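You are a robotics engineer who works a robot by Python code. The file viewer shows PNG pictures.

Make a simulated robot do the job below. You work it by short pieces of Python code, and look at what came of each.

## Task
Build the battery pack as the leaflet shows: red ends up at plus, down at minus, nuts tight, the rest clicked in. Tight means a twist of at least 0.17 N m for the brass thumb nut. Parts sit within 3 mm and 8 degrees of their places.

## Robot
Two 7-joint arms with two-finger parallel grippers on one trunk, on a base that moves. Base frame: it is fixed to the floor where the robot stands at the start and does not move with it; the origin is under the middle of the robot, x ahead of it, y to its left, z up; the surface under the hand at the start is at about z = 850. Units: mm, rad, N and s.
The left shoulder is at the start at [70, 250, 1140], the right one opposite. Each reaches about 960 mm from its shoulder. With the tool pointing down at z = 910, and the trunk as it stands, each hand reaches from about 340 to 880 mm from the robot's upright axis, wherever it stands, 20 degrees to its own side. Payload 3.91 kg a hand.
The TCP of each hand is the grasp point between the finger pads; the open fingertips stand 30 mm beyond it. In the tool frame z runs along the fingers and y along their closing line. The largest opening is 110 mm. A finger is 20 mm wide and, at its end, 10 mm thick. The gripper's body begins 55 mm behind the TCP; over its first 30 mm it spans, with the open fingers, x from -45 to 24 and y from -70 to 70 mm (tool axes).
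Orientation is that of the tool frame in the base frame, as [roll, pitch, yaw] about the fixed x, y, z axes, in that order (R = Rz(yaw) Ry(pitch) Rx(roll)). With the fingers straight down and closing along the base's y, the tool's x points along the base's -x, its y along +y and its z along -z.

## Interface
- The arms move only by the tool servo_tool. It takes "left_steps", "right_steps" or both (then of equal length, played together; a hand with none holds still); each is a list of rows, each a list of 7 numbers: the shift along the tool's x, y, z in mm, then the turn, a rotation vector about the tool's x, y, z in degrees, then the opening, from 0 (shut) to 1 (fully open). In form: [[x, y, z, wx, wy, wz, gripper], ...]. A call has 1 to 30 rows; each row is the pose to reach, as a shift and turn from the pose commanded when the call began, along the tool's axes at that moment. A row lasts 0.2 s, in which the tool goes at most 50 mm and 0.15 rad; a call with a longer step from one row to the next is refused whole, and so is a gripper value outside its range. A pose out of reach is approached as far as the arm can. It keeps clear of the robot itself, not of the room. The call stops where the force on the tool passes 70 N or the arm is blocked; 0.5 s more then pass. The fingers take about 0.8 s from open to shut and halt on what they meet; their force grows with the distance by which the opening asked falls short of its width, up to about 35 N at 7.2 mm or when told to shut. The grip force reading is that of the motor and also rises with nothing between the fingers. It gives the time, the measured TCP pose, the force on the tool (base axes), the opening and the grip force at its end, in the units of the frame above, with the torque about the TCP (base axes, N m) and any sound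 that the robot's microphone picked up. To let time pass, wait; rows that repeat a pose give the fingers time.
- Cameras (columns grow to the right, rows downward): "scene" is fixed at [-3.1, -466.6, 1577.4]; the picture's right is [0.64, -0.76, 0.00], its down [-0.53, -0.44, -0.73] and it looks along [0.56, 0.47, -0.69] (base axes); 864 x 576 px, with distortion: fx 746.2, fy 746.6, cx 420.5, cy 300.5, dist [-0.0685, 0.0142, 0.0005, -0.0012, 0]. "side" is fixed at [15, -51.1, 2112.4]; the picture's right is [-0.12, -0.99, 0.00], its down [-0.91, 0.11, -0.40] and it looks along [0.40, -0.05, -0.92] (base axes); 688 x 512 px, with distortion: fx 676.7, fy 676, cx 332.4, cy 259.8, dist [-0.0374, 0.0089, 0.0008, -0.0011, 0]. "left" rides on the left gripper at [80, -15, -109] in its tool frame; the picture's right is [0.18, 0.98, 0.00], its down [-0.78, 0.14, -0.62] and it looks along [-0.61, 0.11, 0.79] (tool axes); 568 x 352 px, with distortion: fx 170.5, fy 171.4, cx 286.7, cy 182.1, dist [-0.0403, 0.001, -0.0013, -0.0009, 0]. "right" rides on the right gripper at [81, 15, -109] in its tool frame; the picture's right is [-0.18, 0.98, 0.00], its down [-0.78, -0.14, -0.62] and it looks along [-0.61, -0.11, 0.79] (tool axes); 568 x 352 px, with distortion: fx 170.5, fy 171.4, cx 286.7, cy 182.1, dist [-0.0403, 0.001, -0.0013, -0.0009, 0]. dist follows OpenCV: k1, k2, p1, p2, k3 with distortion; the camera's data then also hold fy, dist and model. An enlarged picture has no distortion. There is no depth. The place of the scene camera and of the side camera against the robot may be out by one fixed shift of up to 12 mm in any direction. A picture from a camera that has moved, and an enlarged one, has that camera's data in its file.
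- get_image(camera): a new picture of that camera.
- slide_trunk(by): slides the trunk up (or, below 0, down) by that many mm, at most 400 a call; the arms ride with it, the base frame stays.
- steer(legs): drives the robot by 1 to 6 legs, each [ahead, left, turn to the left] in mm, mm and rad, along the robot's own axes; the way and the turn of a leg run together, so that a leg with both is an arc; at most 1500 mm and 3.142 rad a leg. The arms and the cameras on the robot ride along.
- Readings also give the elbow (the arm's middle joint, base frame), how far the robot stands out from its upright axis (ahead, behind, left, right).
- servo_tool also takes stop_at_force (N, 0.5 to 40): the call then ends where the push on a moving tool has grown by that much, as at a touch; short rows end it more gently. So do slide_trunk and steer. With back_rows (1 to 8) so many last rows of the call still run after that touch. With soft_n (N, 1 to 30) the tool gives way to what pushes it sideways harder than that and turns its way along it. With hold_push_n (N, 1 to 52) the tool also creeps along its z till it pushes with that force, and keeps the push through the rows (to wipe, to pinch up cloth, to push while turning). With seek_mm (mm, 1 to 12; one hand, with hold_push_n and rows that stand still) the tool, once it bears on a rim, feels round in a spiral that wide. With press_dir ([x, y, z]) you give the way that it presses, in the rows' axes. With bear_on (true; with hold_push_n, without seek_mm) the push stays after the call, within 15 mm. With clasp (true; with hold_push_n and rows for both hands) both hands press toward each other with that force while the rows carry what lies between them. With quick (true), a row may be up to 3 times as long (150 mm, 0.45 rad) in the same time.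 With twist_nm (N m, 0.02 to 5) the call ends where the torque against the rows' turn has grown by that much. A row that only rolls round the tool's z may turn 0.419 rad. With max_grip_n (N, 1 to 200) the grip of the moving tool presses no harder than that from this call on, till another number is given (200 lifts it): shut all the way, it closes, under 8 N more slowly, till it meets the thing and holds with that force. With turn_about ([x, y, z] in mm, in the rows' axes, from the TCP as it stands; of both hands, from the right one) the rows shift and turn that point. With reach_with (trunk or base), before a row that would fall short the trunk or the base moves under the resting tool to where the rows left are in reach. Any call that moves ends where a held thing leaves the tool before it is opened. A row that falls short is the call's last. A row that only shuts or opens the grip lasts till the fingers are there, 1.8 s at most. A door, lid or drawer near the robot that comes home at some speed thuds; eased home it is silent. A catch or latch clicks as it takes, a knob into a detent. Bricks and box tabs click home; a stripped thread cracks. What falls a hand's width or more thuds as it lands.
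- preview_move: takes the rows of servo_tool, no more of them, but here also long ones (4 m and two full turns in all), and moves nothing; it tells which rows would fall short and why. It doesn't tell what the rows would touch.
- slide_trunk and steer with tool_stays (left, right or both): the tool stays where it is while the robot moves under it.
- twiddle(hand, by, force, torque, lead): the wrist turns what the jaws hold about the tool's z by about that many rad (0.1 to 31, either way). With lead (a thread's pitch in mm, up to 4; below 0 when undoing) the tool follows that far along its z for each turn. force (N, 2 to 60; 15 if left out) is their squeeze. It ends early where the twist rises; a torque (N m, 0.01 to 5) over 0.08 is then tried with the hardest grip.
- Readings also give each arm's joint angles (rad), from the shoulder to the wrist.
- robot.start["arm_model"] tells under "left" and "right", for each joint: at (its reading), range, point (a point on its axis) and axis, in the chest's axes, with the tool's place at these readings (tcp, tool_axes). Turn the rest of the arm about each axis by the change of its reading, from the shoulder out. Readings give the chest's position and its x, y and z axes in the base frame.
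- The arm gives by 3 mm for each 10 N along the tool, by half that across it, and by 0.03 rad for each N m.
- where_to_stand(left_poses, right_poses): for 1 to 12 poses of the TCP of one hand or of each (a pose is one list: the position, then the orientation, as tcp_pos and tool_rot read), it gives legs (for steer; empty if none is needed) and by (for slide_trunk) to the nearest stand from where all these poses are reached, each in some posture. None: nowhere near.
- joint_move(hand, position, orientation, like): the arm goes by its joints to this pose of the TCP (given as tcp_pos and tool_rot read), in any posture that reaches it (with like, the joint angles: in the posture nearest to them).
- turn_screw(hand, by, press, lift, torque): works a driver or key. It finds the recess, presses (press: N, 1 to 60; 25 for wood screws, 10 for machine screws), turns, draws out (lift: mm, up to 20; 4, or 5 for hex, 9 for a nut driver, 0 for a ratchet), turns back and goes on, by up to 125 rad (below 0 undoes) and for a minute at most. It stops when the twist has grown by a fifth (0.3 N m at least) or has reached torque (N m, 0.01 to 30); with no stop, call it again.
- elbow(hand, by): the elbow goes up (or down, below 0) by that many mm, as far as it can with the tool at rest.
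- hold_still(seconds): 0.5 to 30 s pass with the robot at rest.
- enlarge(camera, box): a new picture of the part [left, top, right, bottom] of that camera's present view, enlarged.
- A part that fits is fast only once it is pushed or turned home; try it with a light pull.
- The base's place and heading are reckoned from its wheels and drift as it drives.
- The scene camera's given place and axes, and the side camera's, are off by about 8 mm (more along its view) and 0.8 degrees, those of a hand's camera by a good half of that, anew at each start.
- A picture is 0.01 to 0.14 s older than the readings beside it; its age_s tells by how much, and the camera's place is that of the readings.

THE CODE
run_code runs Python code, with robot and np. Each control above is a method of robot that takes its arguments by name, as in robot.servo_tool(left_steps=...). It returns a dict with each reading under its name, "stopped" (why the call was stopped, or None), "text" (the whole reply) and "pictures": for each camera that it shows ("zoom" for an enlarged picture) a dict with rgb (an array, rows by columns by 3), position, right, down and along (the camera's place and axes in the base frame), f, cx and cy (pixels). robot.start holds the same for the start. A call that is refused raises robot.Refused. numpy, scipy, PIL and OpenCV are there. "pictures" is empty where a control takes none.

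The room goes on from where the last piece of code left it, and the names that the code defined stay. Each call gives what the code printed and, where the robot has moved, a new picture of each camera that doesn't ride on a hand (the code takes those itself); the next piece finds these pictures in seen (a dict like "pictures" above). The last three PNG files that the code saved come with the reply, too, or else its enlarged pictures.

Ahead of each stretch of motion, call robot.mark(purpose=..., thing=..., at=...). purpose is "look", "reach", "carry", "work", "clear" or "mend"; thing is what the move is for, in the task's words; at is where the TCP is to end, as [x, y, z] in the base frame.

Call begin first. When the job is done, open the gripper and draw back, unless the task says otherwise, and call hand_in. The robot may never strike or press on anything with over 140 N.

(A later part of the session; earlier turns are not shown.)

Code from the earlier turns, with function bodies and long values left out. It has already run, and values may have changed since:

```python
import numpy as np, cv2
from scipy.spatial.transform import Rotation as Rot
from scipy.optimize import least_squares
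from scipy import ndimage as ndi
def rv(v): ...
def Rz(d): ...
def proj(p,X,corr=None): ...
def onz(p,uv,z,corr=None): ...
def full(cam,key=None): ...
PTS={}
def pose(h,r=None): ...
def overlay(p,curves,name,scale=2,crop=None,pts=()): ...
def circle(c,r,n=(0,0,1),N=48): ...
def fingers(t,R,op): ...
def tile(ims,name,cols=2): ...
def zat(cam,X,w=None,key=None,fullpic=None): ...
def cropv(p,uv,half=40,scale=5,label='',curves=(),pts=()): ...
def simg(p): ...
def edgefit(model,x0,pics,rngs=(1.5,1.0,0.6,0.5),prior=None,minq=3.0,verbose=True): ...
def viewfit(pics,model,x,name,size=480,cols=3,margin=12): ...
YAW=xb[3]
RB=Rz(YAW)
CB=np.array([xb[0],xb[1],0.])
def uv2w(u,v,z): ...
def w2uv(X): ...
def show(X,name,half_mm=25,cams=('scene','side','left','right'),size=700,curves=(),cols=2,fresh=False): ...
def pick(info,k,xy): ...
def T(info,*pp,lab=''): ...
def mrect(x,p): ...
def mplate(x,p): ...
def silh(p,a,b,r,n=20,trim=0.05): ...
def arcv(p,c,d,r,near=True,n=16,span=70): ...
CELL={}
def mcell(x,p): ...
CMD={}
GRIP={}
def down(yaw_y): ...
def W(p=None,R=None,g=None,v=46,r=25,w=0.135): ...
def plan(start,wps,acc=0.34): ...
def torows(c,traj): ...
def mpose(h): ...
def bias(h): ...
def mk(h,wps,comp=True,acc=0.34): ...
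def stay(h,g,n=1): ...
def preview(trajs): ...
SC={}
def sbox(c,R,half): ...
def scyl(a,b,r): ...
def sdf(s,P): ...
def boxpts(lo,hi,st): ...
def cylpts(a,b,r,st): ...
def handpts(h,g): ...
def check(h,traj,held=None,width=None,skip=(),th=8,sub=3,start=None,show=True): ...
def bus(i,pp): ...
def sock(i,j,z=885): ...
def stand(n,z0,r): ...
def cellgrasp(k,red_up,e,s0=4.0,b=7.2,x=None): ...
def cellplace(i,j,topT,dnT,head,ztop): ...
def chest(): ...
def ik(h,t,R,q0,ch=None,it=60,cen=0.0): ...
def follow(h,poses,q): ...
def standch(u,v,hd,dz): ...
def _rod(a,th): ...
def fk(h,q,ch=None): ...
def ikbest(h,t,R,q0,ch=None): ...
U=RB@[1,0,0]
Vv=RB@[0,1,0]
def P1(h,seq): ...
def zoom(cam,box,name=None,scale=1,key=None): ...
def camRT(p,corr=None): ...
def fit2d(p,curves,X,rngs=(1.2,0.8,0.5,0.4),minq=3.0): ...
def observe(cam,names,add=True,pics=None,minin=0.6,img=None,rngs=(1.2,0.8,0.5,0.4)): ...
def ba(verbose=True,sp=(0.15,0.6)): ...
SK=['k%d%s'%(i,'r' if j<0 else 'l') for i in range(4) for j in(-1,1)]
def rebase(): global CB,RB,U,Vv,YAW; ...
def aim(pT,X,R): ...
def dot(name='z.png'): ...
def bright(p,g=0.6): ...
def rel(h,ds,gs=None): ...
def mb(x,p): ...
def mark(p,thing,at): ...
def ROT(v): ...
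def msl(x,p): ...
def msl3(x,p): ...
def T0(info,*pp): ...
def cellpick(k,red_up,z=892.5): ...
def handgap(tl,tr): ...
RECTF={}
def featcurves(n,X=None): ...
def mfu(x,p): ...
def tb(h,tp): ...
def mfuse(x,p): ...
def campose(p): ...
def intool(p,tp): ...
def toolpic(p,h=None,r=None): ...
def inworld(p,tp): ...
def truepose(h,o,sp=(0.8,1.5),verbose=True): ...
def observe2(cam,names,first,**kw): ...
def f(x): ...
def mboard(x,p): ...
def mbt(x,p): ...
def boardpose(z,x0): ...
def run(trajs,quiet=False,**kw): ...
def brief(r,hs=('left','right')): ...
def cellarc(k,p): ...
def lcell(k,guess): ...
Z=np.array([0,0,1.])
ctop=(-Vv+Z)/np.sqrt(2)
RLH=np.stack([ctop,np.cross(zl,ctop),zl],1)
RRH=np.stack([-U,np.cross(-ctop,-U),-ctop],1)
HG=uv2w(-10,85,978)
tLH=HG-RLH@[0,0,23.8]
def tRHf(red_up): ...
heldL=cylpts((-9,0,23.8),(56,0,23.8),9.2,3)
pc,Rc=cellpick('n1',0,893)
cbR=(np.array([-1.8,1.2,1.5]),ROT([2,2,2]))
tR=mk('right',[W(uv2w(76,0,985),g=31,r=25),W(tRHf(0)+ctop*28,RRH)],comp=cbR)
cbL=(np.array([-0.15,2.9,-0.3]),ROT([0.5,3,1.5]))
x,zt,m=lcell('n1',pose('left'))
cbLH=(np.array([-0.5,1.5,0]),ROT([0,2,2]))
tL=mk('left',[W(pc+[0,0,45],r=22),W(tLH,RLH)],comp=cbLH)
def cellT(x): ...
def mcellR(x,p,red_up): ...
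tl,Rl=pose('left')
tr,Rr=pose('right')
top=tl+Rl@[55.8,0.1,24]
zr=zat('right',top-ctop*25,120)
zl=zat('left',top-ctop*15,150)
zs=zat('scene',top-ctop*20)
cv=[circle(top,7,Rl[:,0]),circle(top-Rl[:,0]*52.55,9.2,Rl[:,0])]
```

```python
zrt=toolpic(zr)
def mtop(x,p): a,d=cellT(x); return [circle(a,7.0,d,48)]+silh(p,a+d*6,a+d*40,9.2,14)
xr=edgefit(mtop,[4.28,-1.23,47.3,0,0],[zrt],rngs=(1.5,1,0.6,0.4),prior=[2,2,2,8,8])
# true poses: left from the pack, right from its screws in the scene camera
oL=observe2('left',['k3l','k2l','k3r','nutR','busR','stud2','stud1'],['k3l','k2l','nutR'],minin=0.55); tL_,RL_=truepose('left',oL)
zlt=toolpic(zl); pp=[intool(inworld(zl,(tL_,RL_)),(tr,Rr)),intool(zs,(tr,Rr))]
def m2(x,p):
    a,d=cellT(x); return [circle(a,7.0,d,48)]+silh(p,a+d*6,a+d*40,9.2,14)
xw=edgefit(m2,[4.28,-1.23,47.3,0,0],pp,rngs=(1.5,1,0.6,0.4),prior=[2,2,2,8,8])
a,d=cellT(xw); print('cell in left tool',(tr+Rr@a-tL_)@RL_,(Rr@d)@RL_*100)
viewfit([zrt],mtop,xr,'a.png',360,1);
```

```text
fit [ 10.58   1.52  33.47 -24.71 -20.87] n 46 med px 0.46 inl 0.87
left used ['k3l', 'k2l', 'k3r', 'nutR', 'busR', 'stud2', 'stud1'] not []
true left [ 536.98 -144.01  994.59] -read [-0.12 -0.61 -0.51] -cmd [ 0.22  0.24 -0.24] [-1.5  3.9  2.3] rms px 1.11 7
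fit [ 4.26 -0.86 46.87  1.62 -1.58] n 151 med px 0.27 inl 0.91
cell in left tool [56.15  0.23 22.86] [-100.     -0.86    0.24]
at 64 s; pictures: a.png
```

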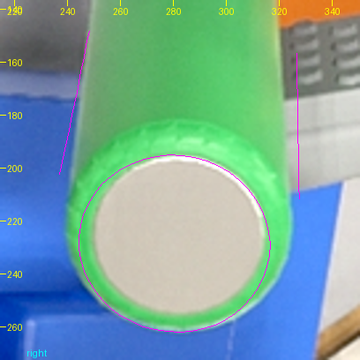

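```python
for c in ('scene','side'): observe(c,['k0l','k0r','k3r','k3l','nutR','spR','nutL'],add=False)
for n,(z_,uv,e,ok) in oL.items(): print(n,onz(inworld(z_,(tL_,RL_)),uv,PTS[n][2])-PTS[n])
src16=r'''
def colmask(p):
    im=cv2.GaussianBlur(p['rgb'].astype(np.float32),(0,0),0.7)+1; r,g,b=im[...,0],im[...,1],im[...,2]
    return (g/np.maximum(r,b)>1.25),(r/np.maximum(g,b)>1.8)
def topdisc(zt,guess,rad):
    """bare metal disc on the cell's end -> its centre in the picture's frame, by its size"""
    G,Rd=colmask(zt); lab,n=ndi.label(~(G|Rd)); u,v=proj(zt,guess); best=None; Rc,tc=camRT(zt); rp=rad*zt['f']/((guess-tc)@Rc)[2]
    for k in range(1,n+1):
        m=lab==k; A_=m.sum()
        if not 0.4*np.pi*rp*rp<A_<1.7*np.pi*rp*rp: continue
        cy,cx=ndi.center_of_mass(m); d=np.hypot(cx-u,cy-v)
        if d<45 and (best is None or d<best[0]): best=(d,cx,cy,A_)
    return None if best is None else onz(zt,np.array(best[1:3]),guess[2])
'''
open('geo.py','a').write(src16); exec(src16)
g0=topdisc(zrt,np.array([4.26,-0.86,46.9]),7.0); print(g0)
def mdisc(x,p): return [circle(x[:3],7.0,N=64)]
xr=edgefit(mdisc,g0,[zrt],rngs=(0.5,0.4,0.4),prior=[2,2,3]); viewfit([zrt],mdisc,xr,'a.png',360,1);
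```

```text
scene k0l off [0.4  0.67] inl 0.97 med 0.20 
  scene k0r off [0.66 0.6 ] inl 0.95 med 0.25 
  scene k3r off [0.9  1.17] inl 0.95 med 0.26 
  scene k3l off [0.03 0.75] inl 0.27 med 0.13 REJECT
  scene nutR off [-0.02  0.04] inl 0.86 med 0.24 
  scene spR off [-0.06 -0.04] inl 1.00 med 0.11 
  scene nutL off [ 0.04 -0.01] inl 0.85 med 0.41 
  side k0l off [0.44 0.71] inl 0.95 med 0.32 
  side k0r off [0.67 0.69] inl 0.86 med 0.23 
  side k3r off [0.89 1.16] inl 0.92 med 0.15 
  side k3l off [0.71 1.32] inl 0.73 med 0.18 
  side nutR off [0.05 0.21] inl 0.68 med 0.10 
  side spR off [0.09 0.08] inl 1.00 med 0.11 
  side nutL off [ 0.17 -0.  ] inl 0.82 med 0.30 
k3l [0.01 0.4  0.  ]
k2l [0.08 0.26 0.  ]
k3r [0.33 0.44 0.  ]
nutR [-0.36 -0.64  0.  ]
busR [-0.31 -0.34  0.  ]
stud2 [-0.03 -0.02  0.  ]
stud1 [ 0.25 -0.14  0.  ]
[ 5.06  0.65 46.9 ]
fit [ 4.    0.47 48.71] n 65 med px 0.12 inl 1.0
at 64 s; pictures: a.png
```

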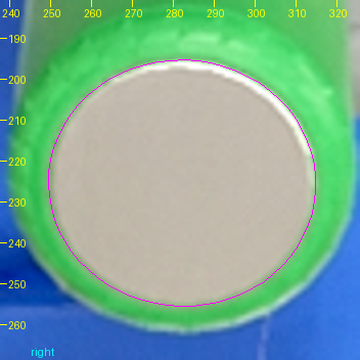

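```python
BF={n:w2uv(PTS[n]) for n in SK+['stud1','stud2','holder']}
for i in range(4):
    for j in(-1,1): BF['k%d%s'%(i,'r' if j<0 else 'l')]=np.array([(i-1.5)*26.03,j*17.02,885.7])
BF['stud1']=np.array([-26.03,0,957.8]); BF['stud2']=np.array([26.03,0,957.8]); BF['holder']=np.array([-76.05,0,874.4])
def setbase(x,y,yaw):
    global CB,RB,YAW,U,Vv
    old=(CB.copy(),RB.copy()); CB=np.array([x,y,0.]); YAW=yaw; RB=Rz(yaw); U=RB[:,0]; Vv=RB[:,1]; dR=RB@old[1].T
    for n in BF: PTS[n]=uv2w(*BF[n])
    RECTF['holder']=(YAW,24.1,10.75)
    for n,s in list(SC.items()):
        if n in ONBASE or n.startswith('c_'):
            f=lambda p:CB+dR@(p-old[0]); SC[n]=('b',f(s[1]),dR@s[2],s[3]) if s[0]=='b' else ('c',f(s[1]),f(s[2]),s[3])
ONBASE={'plate','block','stud1','stud2','holder','frame','sl1','sl2','fuse','board'}
def trackbase(names,cams=('scene','side'),minin=0.7):
    L=[]
    for c in cams:
        z=zat(c,uv2w(-20,0,900),{'scene':170,'side':130}[c]); o=observe(c,names,add=False,pics=[z],rngs=(1.5,1,0.6,0.4),minin=minin); L+=[(a,n,uv) for n,(a,uv,e,ok) in o.items() if ok]
    if len(L)<3: print('base: too few',[(a['cam'],n) for a,n,u in L]); return
    s=least_squares(lambda x:np.concatenate([(proj(a,np.array([x[0],x[1],0])+Rz(x[2])@BF[n])-uv)/0.5 for a,n,uv in L]+[[(x[2]-YAW)/1.0]]),[CB[0],CB[1],YAW],loss='cauchy')
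    print('base moved',s.x-[CB[0],CB[1],YAW],'now',s.x,'n',len(L),'med px %.2f'%(0.5*np.median(np.abs(s.fun)))); setbase(*s.x)
trackbase(SK+['stud1','stud2']); trackbase(SK+['stud1','stud2'])
oL=observe2('left',['k3l','k2l','k3r','nutR','busR','stud2','stud1'],['k3l','k2l','nutR'],minin=0.55); tL_,RL_=truepose('left',oL)
def screwobs(h,cam,t,R,ys=(-1,1)):
    out=[]; fp=full(cam); z=zat(cam,t+R@[24,0,-64],{'scene':150,'side':115}[cam],fullpic=fp)
    for n in('scr25','scr45'):
        for s in ys:
            P=PTS[n]*[1,s,1]; X=t+R@P; uv,inl,med=fit2d(z,[circle(X,1.0,R[:,0],16),circle(X-R[:,0]*0.2,2.3,R[:,0],24)],X,(1.5,1,0.6,0.4))
            if uv is not None: out.append((z,P,uv,inl))
    return out
so=screwobs('right','scene',tr,Rr)+screwobs('right','side',tr,Rr)
tile([cropv(z_,uv,20,4,'%.2f'%i,pts=[uv]) for z_,P,uv,i in so],'a.png',8)
zsd=zat('side',top-ctop*20)
def m3(x,p):
    a=np.array(x[:3]); d=-RL_[:,0]; return [circle(a,x[3],d,48)]+silh(p,a+d*6,a+d*40,9.2,14)
xw=edgefit(m3,list(tr+Rr@xw[:3])+[7],[inworld(zl,(tL_,RL_)),zs,zsd],rngs=(1,0.6,0.4)); print('cell top in left tool',(xw[:3]-tL_)@RL_)
```

```text
base moved [0.62 0.92 0.44] now [ 514.3  -241.63  -17.91] n 17 med px 0.14
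base moved [-0.02  0.01 -0.  ] now [ 514.29 -241.62  -17.92] n 17 med px 0.13
left used ['k3l', 'k2l', 'k3r', 'nutR', 'busR', 'stud2', 'stud1'] not []
true left [ 537.72 -142.99  994.65] -read [ 0.62  0.41 -0.45] -cmd [ 0.96  1.25 -0.18] [-2.9  4.7  0.9] rms px 0.23 7
fit [ 519.89 -196.47 1017.5     6.95] n 216 med px 0.35 inl 0.88
cell top in left tool [55.93  0.06 23.91]
at 64 s; pictures: a.png
```

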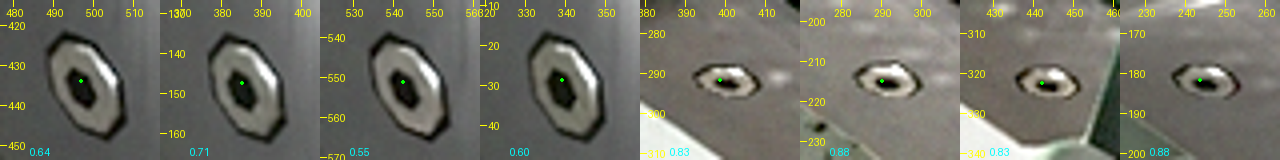

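```python
def darkc(z_,uv,w=4):
    g=cv2.GaussianBlur(z_['rgb'].astype(np.float32).mean(2),(0,0),0.6); u,v=int(round(uv[0])),int(round(uv[1])); a=g[v-8:v+9,u-8:u+9]
    th=(a[6:11,6:11].min()+np.percentile(a,85))/2; lab,n=ndi.label(a<th); c=a[6:11,6:11]; i,j=np.unravel_index(c.argmin(),c.shape); cy,cx=ndi.center_of_mass(lab==lab[i+6,j+6]); return np.array([u-8+cx,v-8+cy])
so2=[(z_,P,darkc(z_,uv)) for z_,P,uv,i in so]; uvc=proj(zrt,xr[:3])
def f(x):
    Rn=rv(x[3:]/1000)@Rr; tn=tr+x[:3]
    return np.concatenate([x/[1,1,1,2,2,2]]+[(proj(z_,tn+Rn@P)-uv)/0.7 for z_,P,uv in so2]+[(proj(zrt,(xw[:3]-tn)@Rn)-uvc)/1.0])
s=least_squares(f,np.zeros(6),loss='soft_l1'); tR_,RR_=tr+s.x[:3],rv(s.x[3:]/1000)@Rr; print(s.x,np.round(s.fun[6:],1)); cT=(xw[:3]-tR_)@RR_; print('cell top in right tool',cT,'axis',-RL_[:,0]@RR_*1000)
RD=6.95
def mdisc(x,p): return [circle(x[:3],RD,N=64)]
xr=edgefit(mdisc,cT,[zrt],rngs=(0.5,0.4,0.4),prior=[2,2,3]); dot()
```

```text
[ 0.32 -1.31 -0.95  0.41  0.94  0.64] [-0.   0.1 -0.2  0.  -0.4 -0.  -0.4  0.  -0.1 -0.3  0.4  0.   0.3 -0.5  0.4 -0.3 -0.1 -0.5]
cell top in right tool [ 4.46  0.54 47.99] axis [  5.05  -0.91 999.99]
fit [ 4.47  0.57 47.73] n 65 med px 0.11 inl 1.0
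at 64 s; pictures: z.png
```

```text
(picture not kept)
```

```python
RD=6.96; cbRH=tb('right',(tR_,RR_)); cbLH=tb('left',(tL_,RL_)); print(cbRH[0],Rot.from_matrix(cbRH[1]).as_rotvec()*1000)
mv=RR_@[0,0.5,29.9]
mark('reach','cell',tR_+mv)
tR=plan((*CMD['right'],31),[W(CMD['right'][0]+mv,g=27,v=20)]); tR+=[(tR[-1][0],tR[-1][1],0)]
r=run({'right':tR}); print(r['left_wrist_force'],r['left_ft_torque'])
HOV=dict(R=(CMD['right'][0].copy(),CMD['right'][1].copy()),L=(CMD['left'][0].copy(),CMD['left'][1].copy()))
r=run({'left':stay('left',27)})
def incell(red_up,g,name=None):
    fp=full('right'); t,R=campose(fp); z=zat('right',t+R@(np.array(g)+[0,0,24]),fullpic=fp); zt=toolpic(z)
    rad=RD if not red_up else RN
    g0=topdisc(zt,np.array(g,float),rad)
    def m(x,p):
        a,d=cellT(x); b=a+d*65
        if red_up: cv=[circle(a,RN,d,36),arcv(p,a+d*12.45,d,9.2,span=45),arcv(p,b-d*1.0,d,8.8,span=55)]
        else: cv=[circle(a,RD,d,64),arcv(p,a+d*52.55,d,9.2,span=60),arcv(p,b-d*1.7,d,9.05,span=55)]
        return cv+silh(p,a+d*36,b-d*3,9.2,14)
    x=edgefit(m,list(g0)+[0,5],[zt],rngs=(0.7,0.5,0.4,0.3),prior=[2,2,1.0,12,12],minq=2)
    if name: viewfit([zt],m,x,name,480,1)
    a,d=cellT(x); return a,a+d*65,zt
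aT,bT,zt=incell(0,[4.5,0,18],'a.png'); print(aT,bT)
```

```text
[-1.2  -0.52  2.53] [-1.2   0.99 -2.63]
right t [ 518.3 -210.3 1030.8] bias [-2.91 -0.81  3.02] [ 3.1  4.8 -4.3] F [1.4, 0.1, -0.8] T [-0.03, -0.01, -0.07] op 16.7 gf 35.3 q [-0.9  2.   0.8  2.1  2.2 -0.6  1. ]
t=65.4 []
[-0.5, -0.2, 0.0] [-0.02, -0.05, -0.08]
left t [ 537.6 -143.2  995.6] bias [0.84 1.05 0.77] [1.2 4.3 0.6] F [-0.1, 0.1, 0.2] T [-0.02, -0.02, 0.0] op 27.1 gf 0.1 q [ 1.4  0.3 -1.4  1.6 -1.2  1.  -0.7]
t=65.9 []
fit [ 4.04 -0.01 18.74 -3.63 -1.58] n 114 med px 0.2 inl 1.0
[ 4.04 -0.01 18.74] [ 3.94  0.22 83.74]
at 66 s; pictures: scene, side, a.png
```

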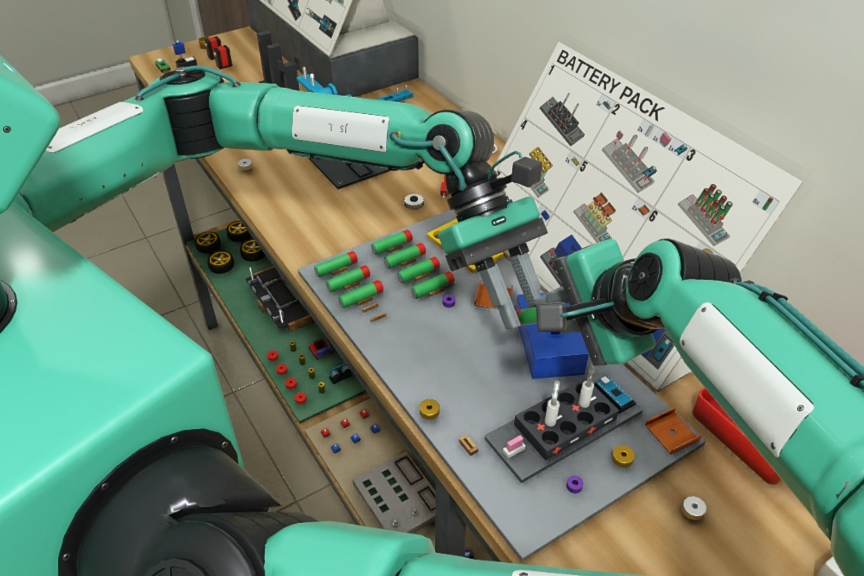

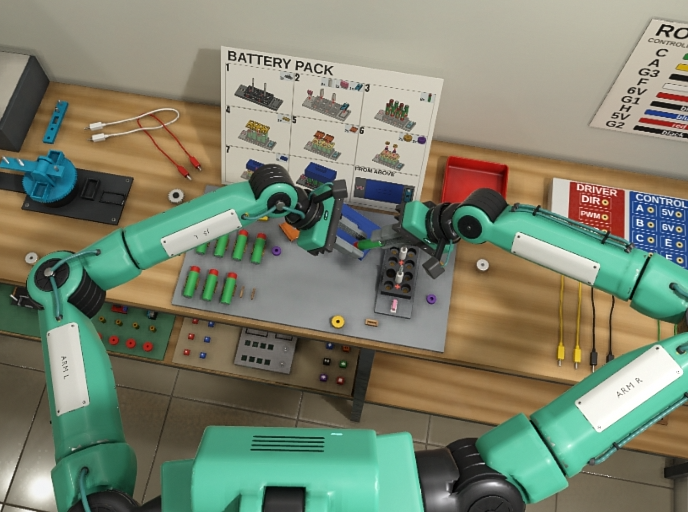

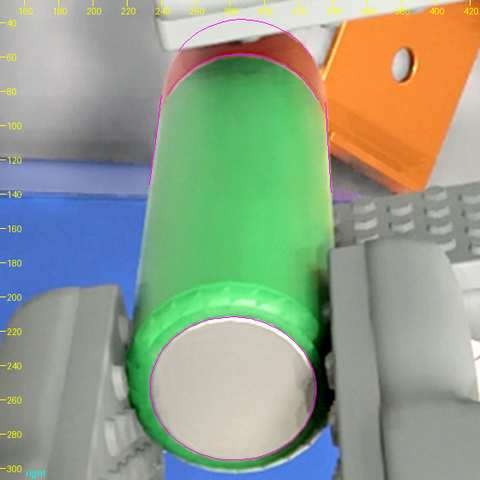

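```python
from scipy.spatial import cKDTree
def handgap(tl,tr,heldR=None,heldL=None,st=None,wl=18,wr=18):
    N=max(len(tl),len(tr)); tl=[(*CMD['left'],GRIP['left'])]+list(tl)+[tl[-1]]*(N-len(tl)); tr=[(*CMD['right'],GRIP['right'])]+list(tr)+[tr[-1]]*(N-len(tr)); out=[]
    for a,b in zip(tl,tr):
        Pa=np.concatenate(list(handpts('left',max(a[2],wl)).values())+([heldL] if heldL is not None else []))@a[1].T+a[0]; Pb=np.concatenate(list(handpts('right',max(b[2],wr)).values())+([heldR] if heldR is not None else []))@b[1].T+b[0]
        out.append(cKDTree(Pa).query(Pb,distance_upper_bound=150)[0].min())
    print('hand gap',np.minimum(np.round(out),150).astype(int).tolist()); return min(out)
def truetraj(tr,cb): return [(t+cb[0],cb[1]@R,g) for t,R,g in tr]
def skey(i,j): return 'k%d%s'%(i,'r' if j<0 else 'l')
cbRS=(np.array([-1.3,0.8,2.0]),ROT([1.5,1,2])); cbLP=(np.array([-0.5,1.7,0]),ROT([2,3,3]))
def plan_tosocket(i,j,bT,aT):
    Rp=down(YAW+90); tg=aim(bT,PTS[skey(i,j)]+[0,0,4.5],Rp)
    zt_=1022 if j>0 else 1058
    tR=stay('right',0,2)+mk('right',[W([tg[0],tg[1],zt_],Rp,r=18),W(tg+[0,0,10],v=36,r=4),W(tg,v=14)],comp=cbRS)
    return tR,tg
def plan_topick(k,ru):
    pc,Rc=cellpick(k,ru,893); t0=CMD['left'][0]+cbLP[0]
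    return mk('left',[W(t0-CMD['left'][1][:,2]*45,r=22),W(pc+[0,0,55],Rc,g=27,r=22),W(pc,v=25)],comp=cbLP),pc
tR,tg=plan_tosocket(3,1,bT,aT); tL,pc=plan_topick('n2',0); heldR=cylpts(aT,bT,9.2,2.5)
check('right',truetraj(tR,cbRS),heldR,18.4); check('left',truetraj(tL,cbLP)); handgap(tL,tR,heldR); preview({'left':tL,'right':tR}); dot()
```

```text
clear right 12 rows: [((3.8, 11), ('fing', 'stud2')), ((4.6, 11), ('held', 'block')), ((5.7, 10), ('held', 'sl1'))]
clear left 18 rows: [((1.7, 17), ('fing', 'railn2')), ((1.8, 17), ('fing', 'railn3')), ((2.0, 17), ('fing', 'railn1')), ((3.0, 17), ('fing', 'mat')), ((4.3, 17), ('fing', 'n2')), ((4.6, 17), ('fing', 'n3'))]
hand gap [2, 2, 17, 36, 47, 67, 94, 117, 117, 121, 130, 144, 150, 150, 150, 150, 150, 150, 150]
preview: every row is in reach
at 66 s; pictures: scene, side, z.png
```

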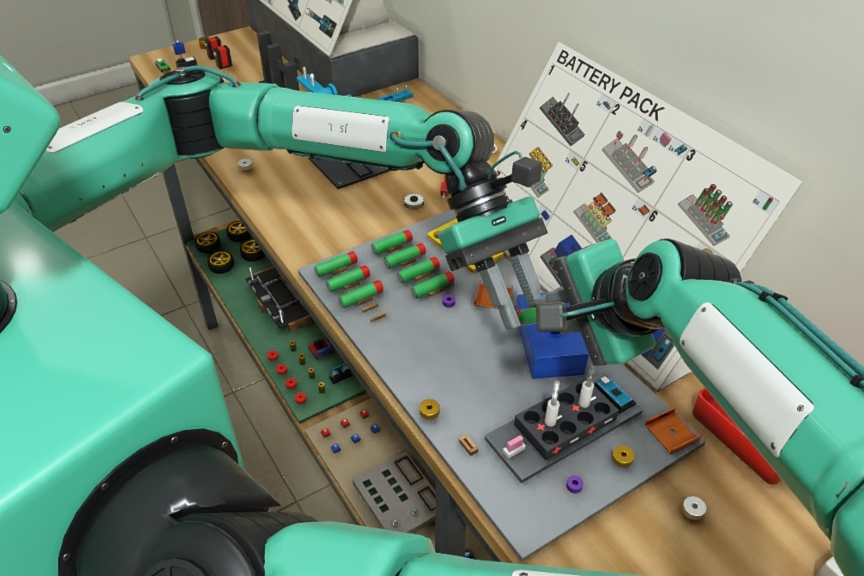

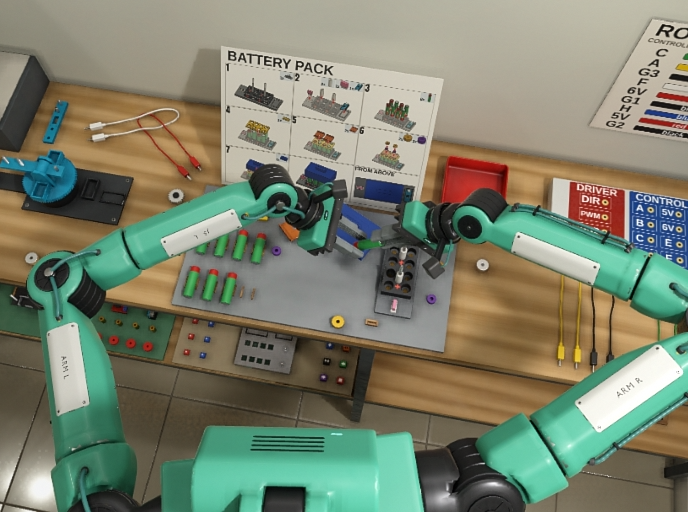

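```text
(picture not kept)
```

```python
def cellpick(k,red_up,z=893):
    x=CELL[k]; d=Rz(x[3])@[1,0,0]; p=np.array([x[0],x[1],z])+d*(7.5 if red_up else 57.5)
    return p,down(x[3]+(270 if red_up else 90))
def plan_tosocket(i,j,bT,aT):
    Rp=down(YAW+90); tg=aim(bT,PTS[skey(i,j)]+[0,0,4.5],Rp)
    wp=[W([tg[0],tg[1],1036],Rp,r=16)] if j>0 else [W(uv2w(w2uv(tg)[0],8,1060),Rp@rv([0,0,0]),r=14),W([tg[0],tg[1],1056],Rp,r=12)]
    tR=stay('right',0,2)+mk('right',wp+[W(tg+[0,0,10],v=26,r=4),W(tg,v=12)],comp=cbRS)
    return tR,tg
def plan_topick(k,ru):
    pc,Rc=cellpick(k,ru,893); t0=CMD['left'][0]+cbLP[0]
    return mk('left',[W(t0-CMD['left'][1][:,2]*45,r=22),W(pc+[0,0,72],Rc,g=27,r=24),W(pc,v=25)],comp=cbLP),pc
tR,tg=plan_tosocket(3,1,bT,aT); tL,pc=plan_topick('n2',0)
check('right',truetraj(tR,cbRS),heldR,18.4); check('left',truetraj(tL,cbLP))
mark('carry','cell',tg-[0,0,21])
r=run({'left':tL,'right':tR})
FILLED=set()
def atsocket(i,j,ru,aT,name='a.png'):
    names=[n for n in SK if n not in FILLED and n!=skey(i,j) and BF[n][0]<=(i-1.5)*26+1]+(['holder'] if i<=1 else [])
    first=[n for n in names if n.startswith('k') and n[2]==skey(i,j)[2]][-2:] or [n for n in names if n=='holder']
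    o=observe2('right',names,first,minin=0.6); tt,Rt=truepose('right',o)
    a,b,zt=incell(ru,aT); Bw=tt+Rt@b; S=PTS[skey(i,j)]; Sa=tt+Rt@a; err=(Bw+(Bw-Sa)/65*(Bw[2]-S[2]))-S
    print('bottom uv',w2uv(Bw),'err u,v',(err@RB)[:2],'tilt mrad',((Bw-Sa)/65@RB*1000)[:2])
    zw=inworld(zt,(tt,Rt)); d=(Bw-Sa)/65
    overlay(bright(zw),[circle(S,9.7),(arcv(zw,Bw-d*1.5,d,9.05,span=80),(255,255,0))],name,1.6,crop=(150,0,420,320))
    return tt,Rt,a,b,err
tt,Rt,aT,bT,err=atsocket(3,1,0,aT)
x,zt,m=lcell('n2',pose('left'))
```

```text
clear right 13 rows: [((3.8, 12), ('fing', 'stud2')), ((4.6, 12), ('held', 'block')), ((5.7, 11), ('held', 'sl1'))]
clear left 19 rows: [((3.0, 18), ('fing', 'mat')), ((3.2, 18), ('fing', 'railn2')), ((3.3, 18), ('fing', 'railn3')), ((3.4, 18), ('fing', 'railn1')), ((4.3, 17), ('fing', 'n2')), ((4.6, 18), ('fing', 'n3'))]
left t [545.4  91.8 891.9] bias [ 0.63  2.81 -1.1 ] [1.1 2.2 2.6] F [0.4, -0.1, 0.3] T [0.03, 0.02, -0.01] op 27.1 gf 0.0 q [ 1.5  0.6 -1.6  1.8 -1.7  1.5 -2.2]
right t [ 558.2 -237.9  973.1] bias [-3.45  1.76  1.16] [ 0.6  0.2 -1.9] F [-1.2, -0.4, -0.8] T [0.02, 0.01, 0.0] op 16.7 gf 35.5 q [-0.9  2.5  0.7  1.9  2.  -1.1  1.2]
t=70.2 []
right used ['k0r', 'k0l', 'k1r', 'k1l', 'k2r', 'k2l'] not ['k3r']
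true right [ 558.57 -238.06  974.06] -read [ 0.37 -0.16  0.96] -cmd [-3.08  1.59  2.13] [ 1.3  0.  -1.8] rms px 0.41 6
fit [ 4.15 -0.12 18.57 -6.3  -1.33] n 125 med px 0.15 inl 1.0
bottom uv [ 37.05  17.32 890.49] err u,v [-1.98  0.33] tilt mrad [2.33 6.41]
n2 in left tool: flat end [58.92 -1.67] expected [58.27 -1.41 22.64] turn 0.09
at 70 s; pictures: scene, side, a.png
```

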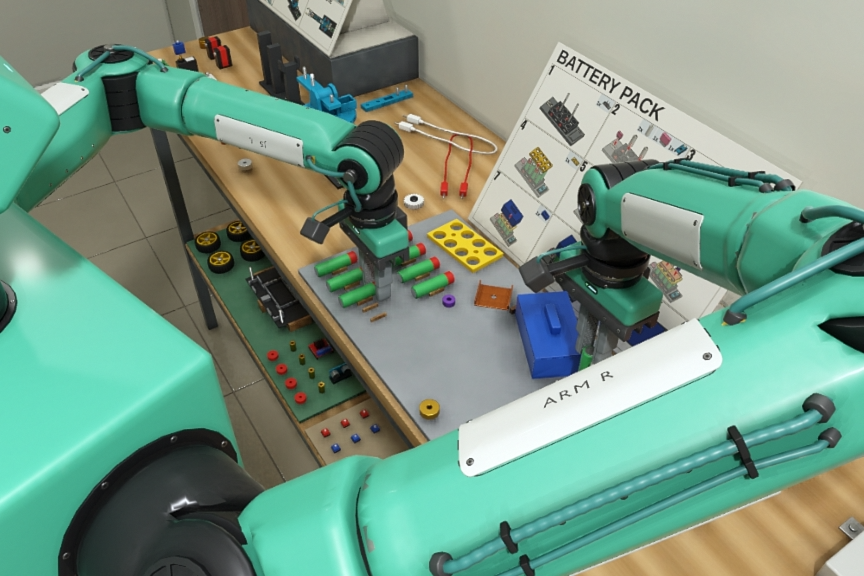

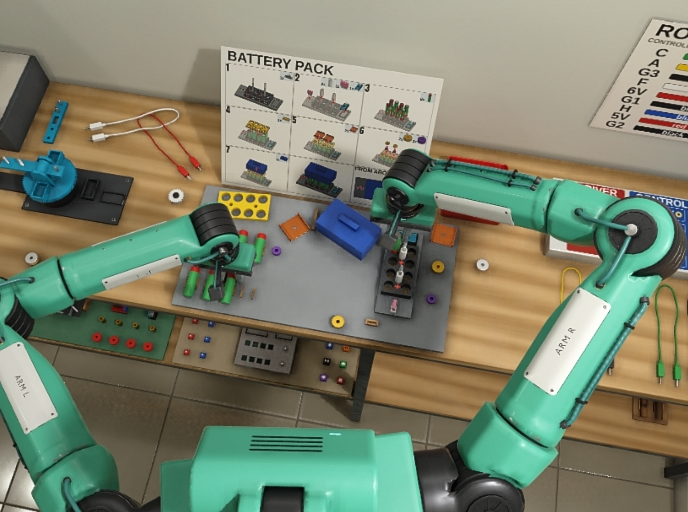

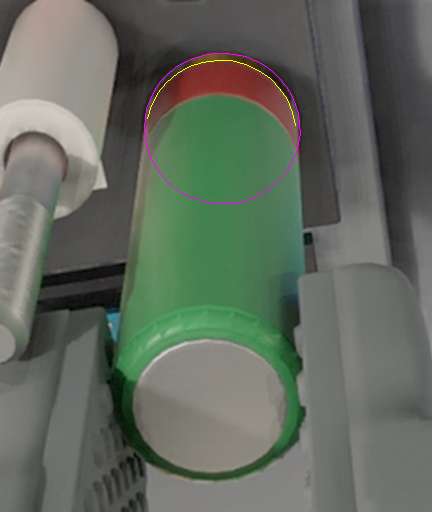

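```python
def insert(tt,Rt,bT,err,over=4.0,F=12):
    c=-err*[1,1,0]; dz=(tt+Rt@bT)[2]-868.3
    mark('work','cell',tt+c-[0,0,dz])
    ds=[c-[0,0,d] for d in np.r_[1,3,5.5,8.5,13,17.5,dz-1.5,dz+0.5*over-0.5,dz+over]]
    r=run({'right':rel('right',ds)},stop_at_force=F); t,R=pose('right'); print('bottom z by reading',(t+Rt@bT)[2]); return r
lerr=x.copy()
r=insert(tt,Rt,bT,err); dot()
```

```text
right t [ 560.8 -237.2  951.6] bias [-2.63  3.38  5.86] [-1.9 -1.  -1.9] F [0.3, -1.2, 6.4] T [-0.04, -0.07, 0.03] op 16.7 gf 35.1 q [-0.9  2.5  0.7  1.9  2.  -1.1  1.2]
t=72.2 []
bottom z by reading 868.0314452846228
at 72 s; pictures: scene, side, z.png
```

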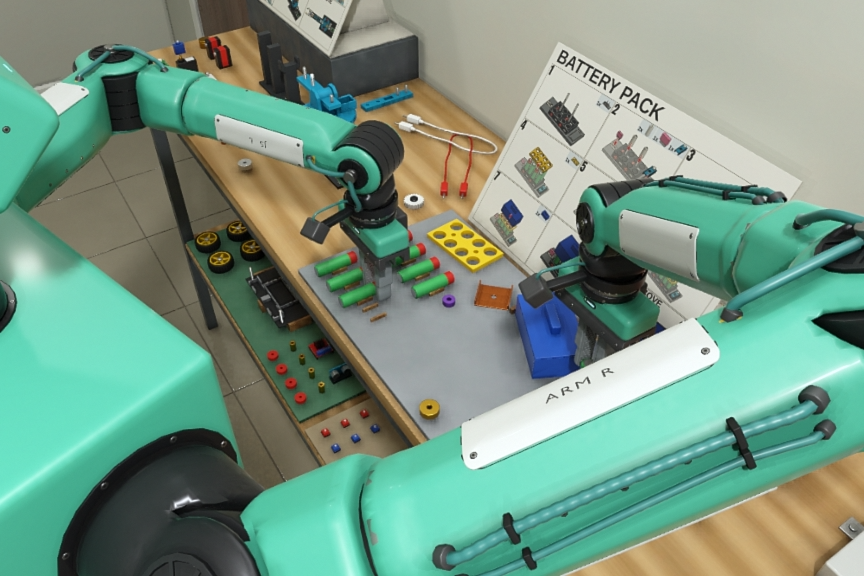

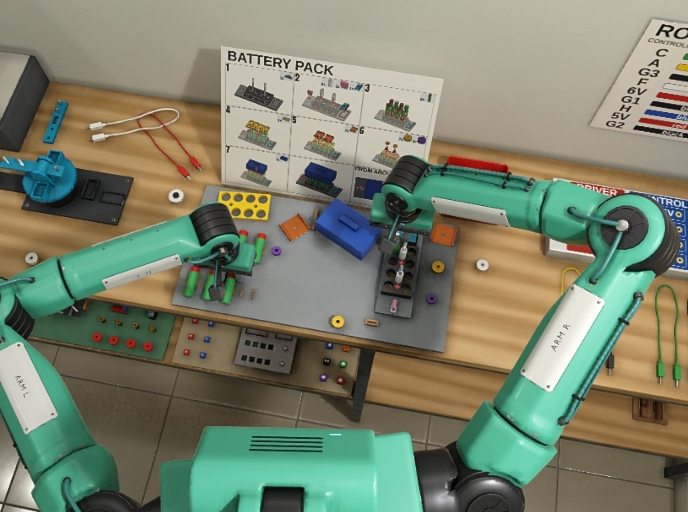

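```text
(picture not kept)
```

```python
o=observe2('right',['k0l','k0r','k1l','k1r','k2l','k2r'],['k1l','k2l']); tt,Rt=truepose('right',o)
a,b,zt=incell(0,aT); print('bottom',w2uv(tt+Rt@b),'top',w2uv(tt+Rt@a))
zr2=inworld(zat('right',uv2w(-10,17,868)),(tt,Rt)); pp=[zr2,inworld(zl,(tL_,RL_))]
def mfl(x,p): return [circle(uv2w(13.0,17.0,x[0])+[x[2],x[3],0],x[1],N=40),]
xg=edgefit(mfl,[868.3,5,0,0],pp,rngs=(1.5,1,0.6,0.4),prior=[3,1,0.2,0.2]); viewfit(pp,mfl,xg,'a.png',300,2,margin=40);
```

```text
right used ['k0l', 'k0r', 'k1l', 'k2l', 'k2r'] not ['k1r']
true right [ 560.61 -238.62  951.67] -read [-0.19 -1.42  0.07] -cmd [-2.82  1.96  5.92] [-0.5  0.2 -1.9] rms px 0.57 5
fit [ 4.09 -0.13 18.68 -4.83 -7.59] n 95 med px 0.18 inl 0.95
bottom [ 39.68  17.16 867.98] top [ 39.1   16.96 932.98]
fit [867.48   4.96   0.07   0.04] n 62 med px 0.17 inl 0.95
at 72 s; pictures: a.png
```

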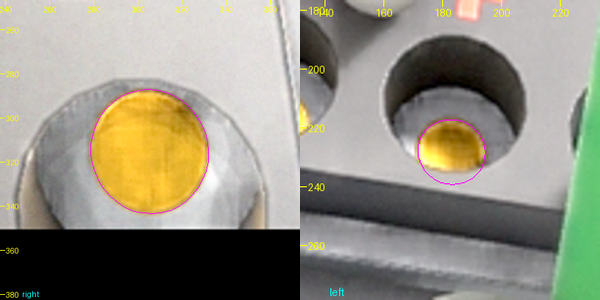

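```python
def stretch(start,tr,N):
    P=[start]+list(tr); out=[]
    for j in range(1,N+1):
        x=j*len(tr)/N; i=min(int(x),len(tr)-1); f=x-i; a,b=P[i],P[i+1]
        out.append((a[0]*(1-f)+b[0]*f,a[1]@rv(f*Rot.from_matrix(a[1].T@b[1]).as_rotvec()),a[2]*(1-f)+b[2]*f))
    return out
def seated(i,j): FILLED.add(skey(i,j)); SC['c_'+skey(i,j)]=scyl(sock(i,j,868),sock(i,j,933),9.2)
def release_and_meet(k,ru,lx,unload=3.0):
    """right lets go, left grips cell k, both go to the meeting, right takes the cell, left opens"""
    xt=(lx[0] if not ru else lx[0]+65)
    tl0=CMD['left'][0]+CMD['left'][1]@[0,np.clip(lx[1]+(-np.sin(np.radians(lx[2]))*57.5*(1 if not ru else 0)),-2.5,2.5)*0.85,0]
    Rl0=CMD['left'][1]; tr0=CMD['right'][0]+[0,0,unload]; Rr0=CMD['right'][1]
    mark('clear','cell',tr0+[0,0,60])
    r=run({'left':[(tl0,Rl0,24),(tl0,Rl0,0)],'right':[(tr0,Rr0,23),(tr0,Rr0,23)]},quiet=True)
    print('left grip',r['left_opening'],r['left_grasp_force'],r['left_wrist_force'],'right',r['right_opening'],r['right_wrist_force'])
    if not(15.5<r['left_opening']<18.5 and r['right_opening']>21): raise RuntimeError('grip')
    SC.pop(k)
    Lt,LR=HOV['L']; Rt_,RR=HOV['R']; ct=LR[:,0]
    Lt=Lt-ct*(xt-56.5); Rt_=Rt_+RR[:,0]*(8.6 if ru else -0.4)
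    tL=plan((tl0,Rl0,0),[W(tl0+[0,0,45],r=22),W(Lt,LR)])
    st=(tr0,Rr0,23); t1=plan(st,[W([tr0[0],tr0[1],1012],v=30,r=16),W(Rt_+ct*30,RR,g=30)])
    t1=stretch(st,t1,max(len(t1),len(tL)-1)); t2=plan(t1[-1],[W(Rt_,g=27,v=20)]); tR=t1+t2; tR+=[(Rt_,RR,0)]
    hl=cylpts((xt-65,0,23.8),(xt,0,23.8),9.2,3)
    a=check('left',truetraj(tL,cbLP),hl,18.4,th=5); b=check('right',truetraj(tR[:-1],cbRS),th=5); handgap(truetraj(tL,cbLH),truetraj(tR[:-1],cbRH),None,hl)
    mark('carry','cell',Lt)
    r=run({'left':tL,'right':tR},quiet=True)
    print('meet',r['stopped'],'left',r['left_opening'],r['left_wrist_force'],'right',r['right_opening'],r['right_grasp_force'],r['right_wrist_force'],'t',r['time'],[l for l in r['text'].split('\n') if 'heard' in l])
    if r['stopped'] or not(15.5<r['right_opening']<18.5): raise RuntimeError('handover')
    r=run({'left':stay('left',27)},quiet=True)
    return r
seated(3,1)
r=release_and_meet('n2',0,lerr)
aT,bT,zt=incell(0,[4.5,0,18],'a.png'); print(aT,bT)
```

```text
left grip 17.2 35.2 [0.9, 1.2, 0.0] right 23.0 [-0.3, -0.8, 0.0]
clear left 17 rows: [((-2.5, 0), ('held', 'railn2')), ((2.2, 0), ('held', 'mat')), ((3.8, 0), ('fing', 'railn2')), ((4.8, 0), ('fing', 'railn1'))]
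clear right 19 rows: [((1.6, 0), ('fing', 'c_k3l')), ((3.4, 0), ('fing', 'sl1'))]
hand gap [150, 150, 150, 150, 150, 150, 150, 147, 142, 129, 117, 99, 76, 56, 39, 27, 21, 12, 5, 4]
meet None left 17.2 [-0.6, 1.9, -1.3] right 17.1 35.5 [0.4, -1.3, 0.2] t 78.1 []
fit [  3.54  -0.09  17.5  -12.44  10.2 ] n 117 med px 0.17 inl 1.0
[ 3.54 -0.09 17.5 ] [ 4.2   0.72 82.49]
at 79 s; pictures: scene, side, a.png
```

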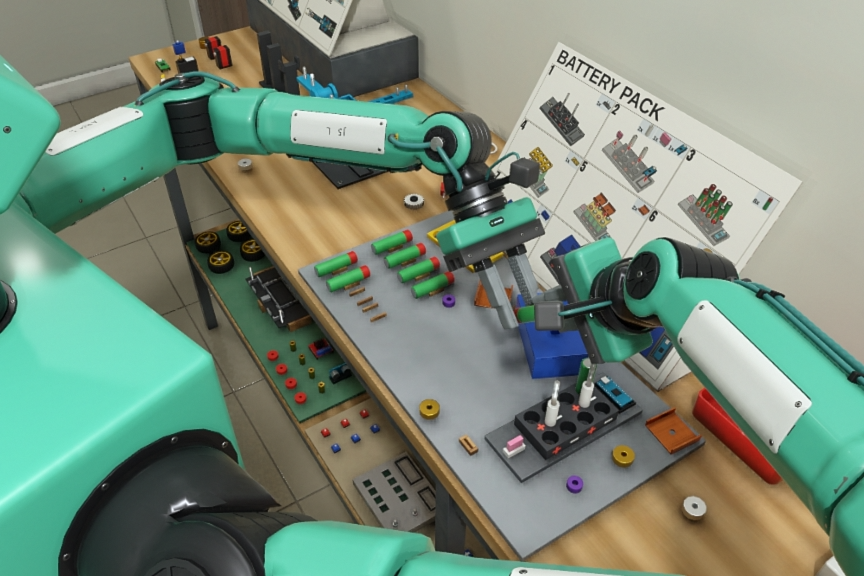

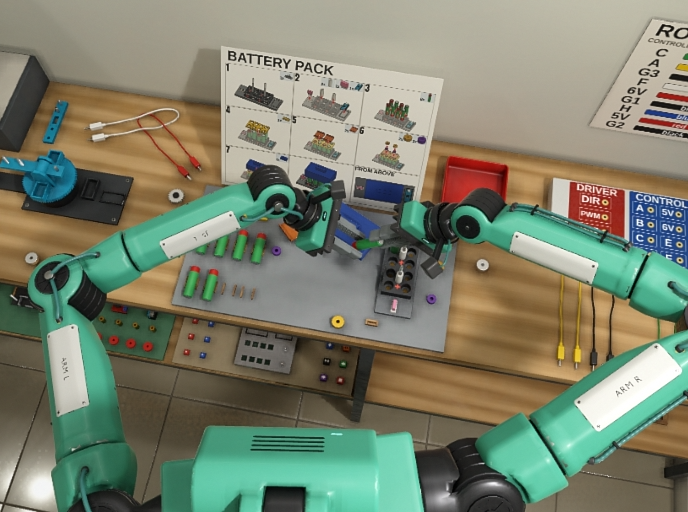

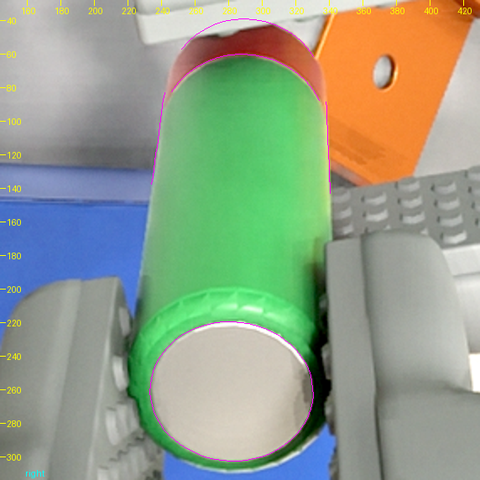

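```python
cbRS=(np.array([-2.8,1.6,2.1]),ROT([1,0,-1])); cbLP=(np.array([0.0,2.3,-0.4]),ROT([2,3,3]))
def go_socket(i,j,aT,bT,nxt):
    tR,tg=plan_tosocket(i,j,bT,aT); heldR=cylpts(aT,bT,9.2,2.5); T_={'right':tR}
    b=check('right',truetraj(tR,cbRS),heldR,18.4,th=6); assert all(v[0]>2 for v in b.values())
    if nxt:
        tL,pc=plan_topick(*nxt); T_['left']=tL; b=check('left',truetraj(tL,cbLP),th=4); assert all(v[0]>2 for v in b.values()); handgap(tL,tR,heldR)
    p=preview(T_); assert 'every row is in reach' in p['text']
    mark('carry','cell',tg-[0,0,21])
    return run(T_)
r=go_socket(3,-1,aT,bT,('f1',1))
tt,Rt,aT,bT,err=atsocket(3,-1,0,aT)
lerr,zt,m=lcell('f1',pose('left')); viewfit([zt],m,lerr,'b.png',300,1);
```

```text
clear right 15 rows: [((4.0, 13), ('fing', 'stud2')), ((4.5, 14), ('held', 'block')), ((5.6, 14), ('held', 'sl1'))]
clear left 19 rows: [((2.9, 18), ('fing', 'railf1')), ((3.0, 18), ('fing', 'mat')), ((3.6, 18), ('fing', 'railf2'))]
hand gap [2, 2, 16, 36, 46, 63, 85, 108, 116, 122, 141, 150, 150, 150, 150, 150, 150, 150, 150, 150]
preview: every row is in reach
right t [ 550.5 -271.5  972.2] bias [-2.28  1.9   1.61] [1.  2.1 0.1] F [0.5, -0.3, -0.4] T [0.02, 0.01, 0.0] op 17.1 gf 34.8 q [-0.9  2.4  0.7  1.9  2.  -1.1  1.2]
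left t [576.   40.5 893. ] bias [ 0.13  2.22 -0.4 ] [-1.4  4.1  0.5] F [-0.4, 0.0, -0.3] T [-0.01, 0.0, 0.01] op 27.0 gf 0.0 q [ 1.7  0.4 -1.9  1.7 -1.5  1.3  1. ]
t=83.3 []
right used ['k0r', 'k0l', 'k1r', 'k1l', 'k2r', 'k2l'] not []
true right [ 551.26 -271.29  972.52] -read [0.76 0.21 0.32] -cmd [-1.52  2.11  1.93] [1.4 0.9 1.6] rms px 0.46 6
fit [  3.56  -0.18  17.39 -14.27  12.09] n 124 med px 0.2 inl 0.99
bottom uv [ 39.89 -16.12 890.14] err u,v [0.79 0.97] tilt mrad [-13.05  14.31]
f1 in left tool: flat end [-6.76 -0.5 ] expected [-7.64 -0.11 23.8 ] turn -0.11
at 83 s; pictures: scene, side, a.png, b.png
```

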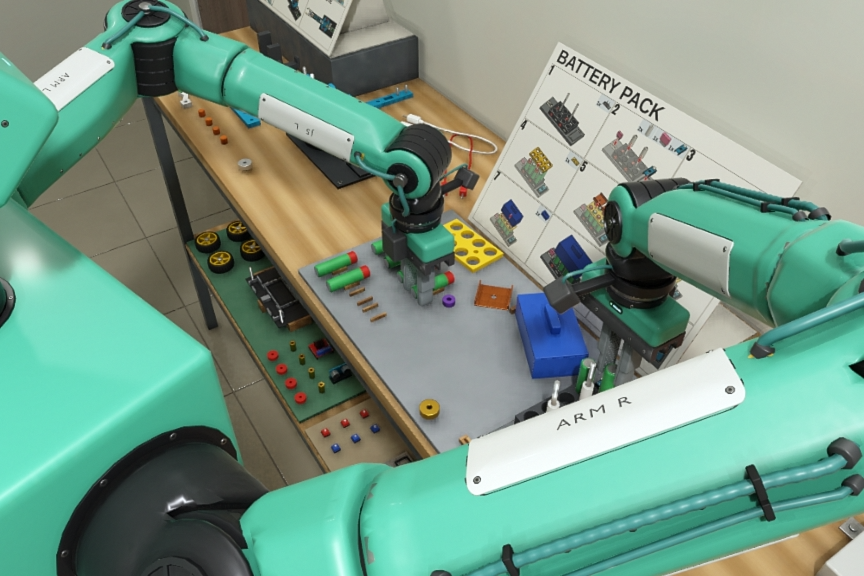

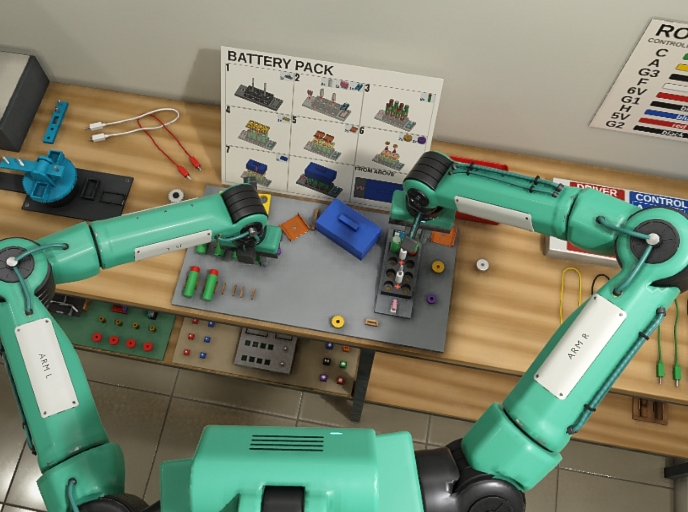

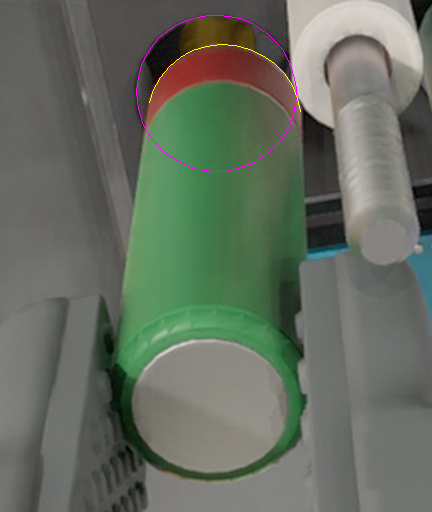

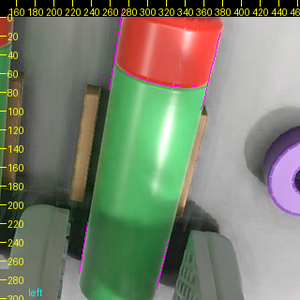

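```python
def ins_ok(r,Rt,bT):
    z=(pose('right')[0]+Rt@bT)[2]; assert z<871,'cell not home %.1f'%z
r=insert(tt,Rt,bT,err,over=3.5); ins_ok(r,Rt,bT); seated(3,-1)
r=release_and_meet('f1',1,lerr)
fp=full('right'); t,R=campose(fp); z=zat('right',t+R@[-4.5,0,42],fullpic=fp); zt=toolpic(z); a=np.array([-4.5,0,18.]); d=np.array([0,0,1.])
overlay(bright(zt),[circle(a,3.5),circle(a+d*1.5,9.2),arcv(zt,a+d*12.45,d,9.2),arcv(zt,a+d*64,d,8.8)],'a.png',2,crop=(150,0,420,351));
```

```text
right t [ 550.  -271.8  950.7] bias [-1.73  2.28  5.45] [-1.5  0.8  0.1] F [-0.3, 0.3, 3.1] T [-0.03, 0.05, 0.03] op 17.1 gf 35.1 q [-0.9  2.4  0.7  1.9  1.9 -1.1  1.2]
t=85.4 []
bottom z by reading 868.3227161499423
left grip 16.8 34.7 [0.8, -0.4, 0.1] right 22.9 [-0.4, 0.1, 0.2]
clear left 17 rows: [((-2.6, 0), ('held', 'railf1')), ((2.3, 0), ('fing', 'railf1')), ((2.7, 0), ('held', 'mat'))]
clear right 19 rows: [((0.1, 0), ('fing', 'c_k3r')), ((2.0, 0), ('fing', 'sl1')), ((3.1, 3), ('fing', 'stud2')), ((4.5, 0), ('fing', 'c_k3l'))]
hand gap [150, 150, 150, 150, 150, 150, 150, 150, 145, 122, 100, 81, 64, 50, 37, 26, 20, 12, 5, 4]
meet None left 16.8 [1.0, 1.5, 0.7] right 17.1 35.3 [0.3, -2.6, 0.2] t 90.8 []
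at 92 s; pictures: scene, side, a.png
```

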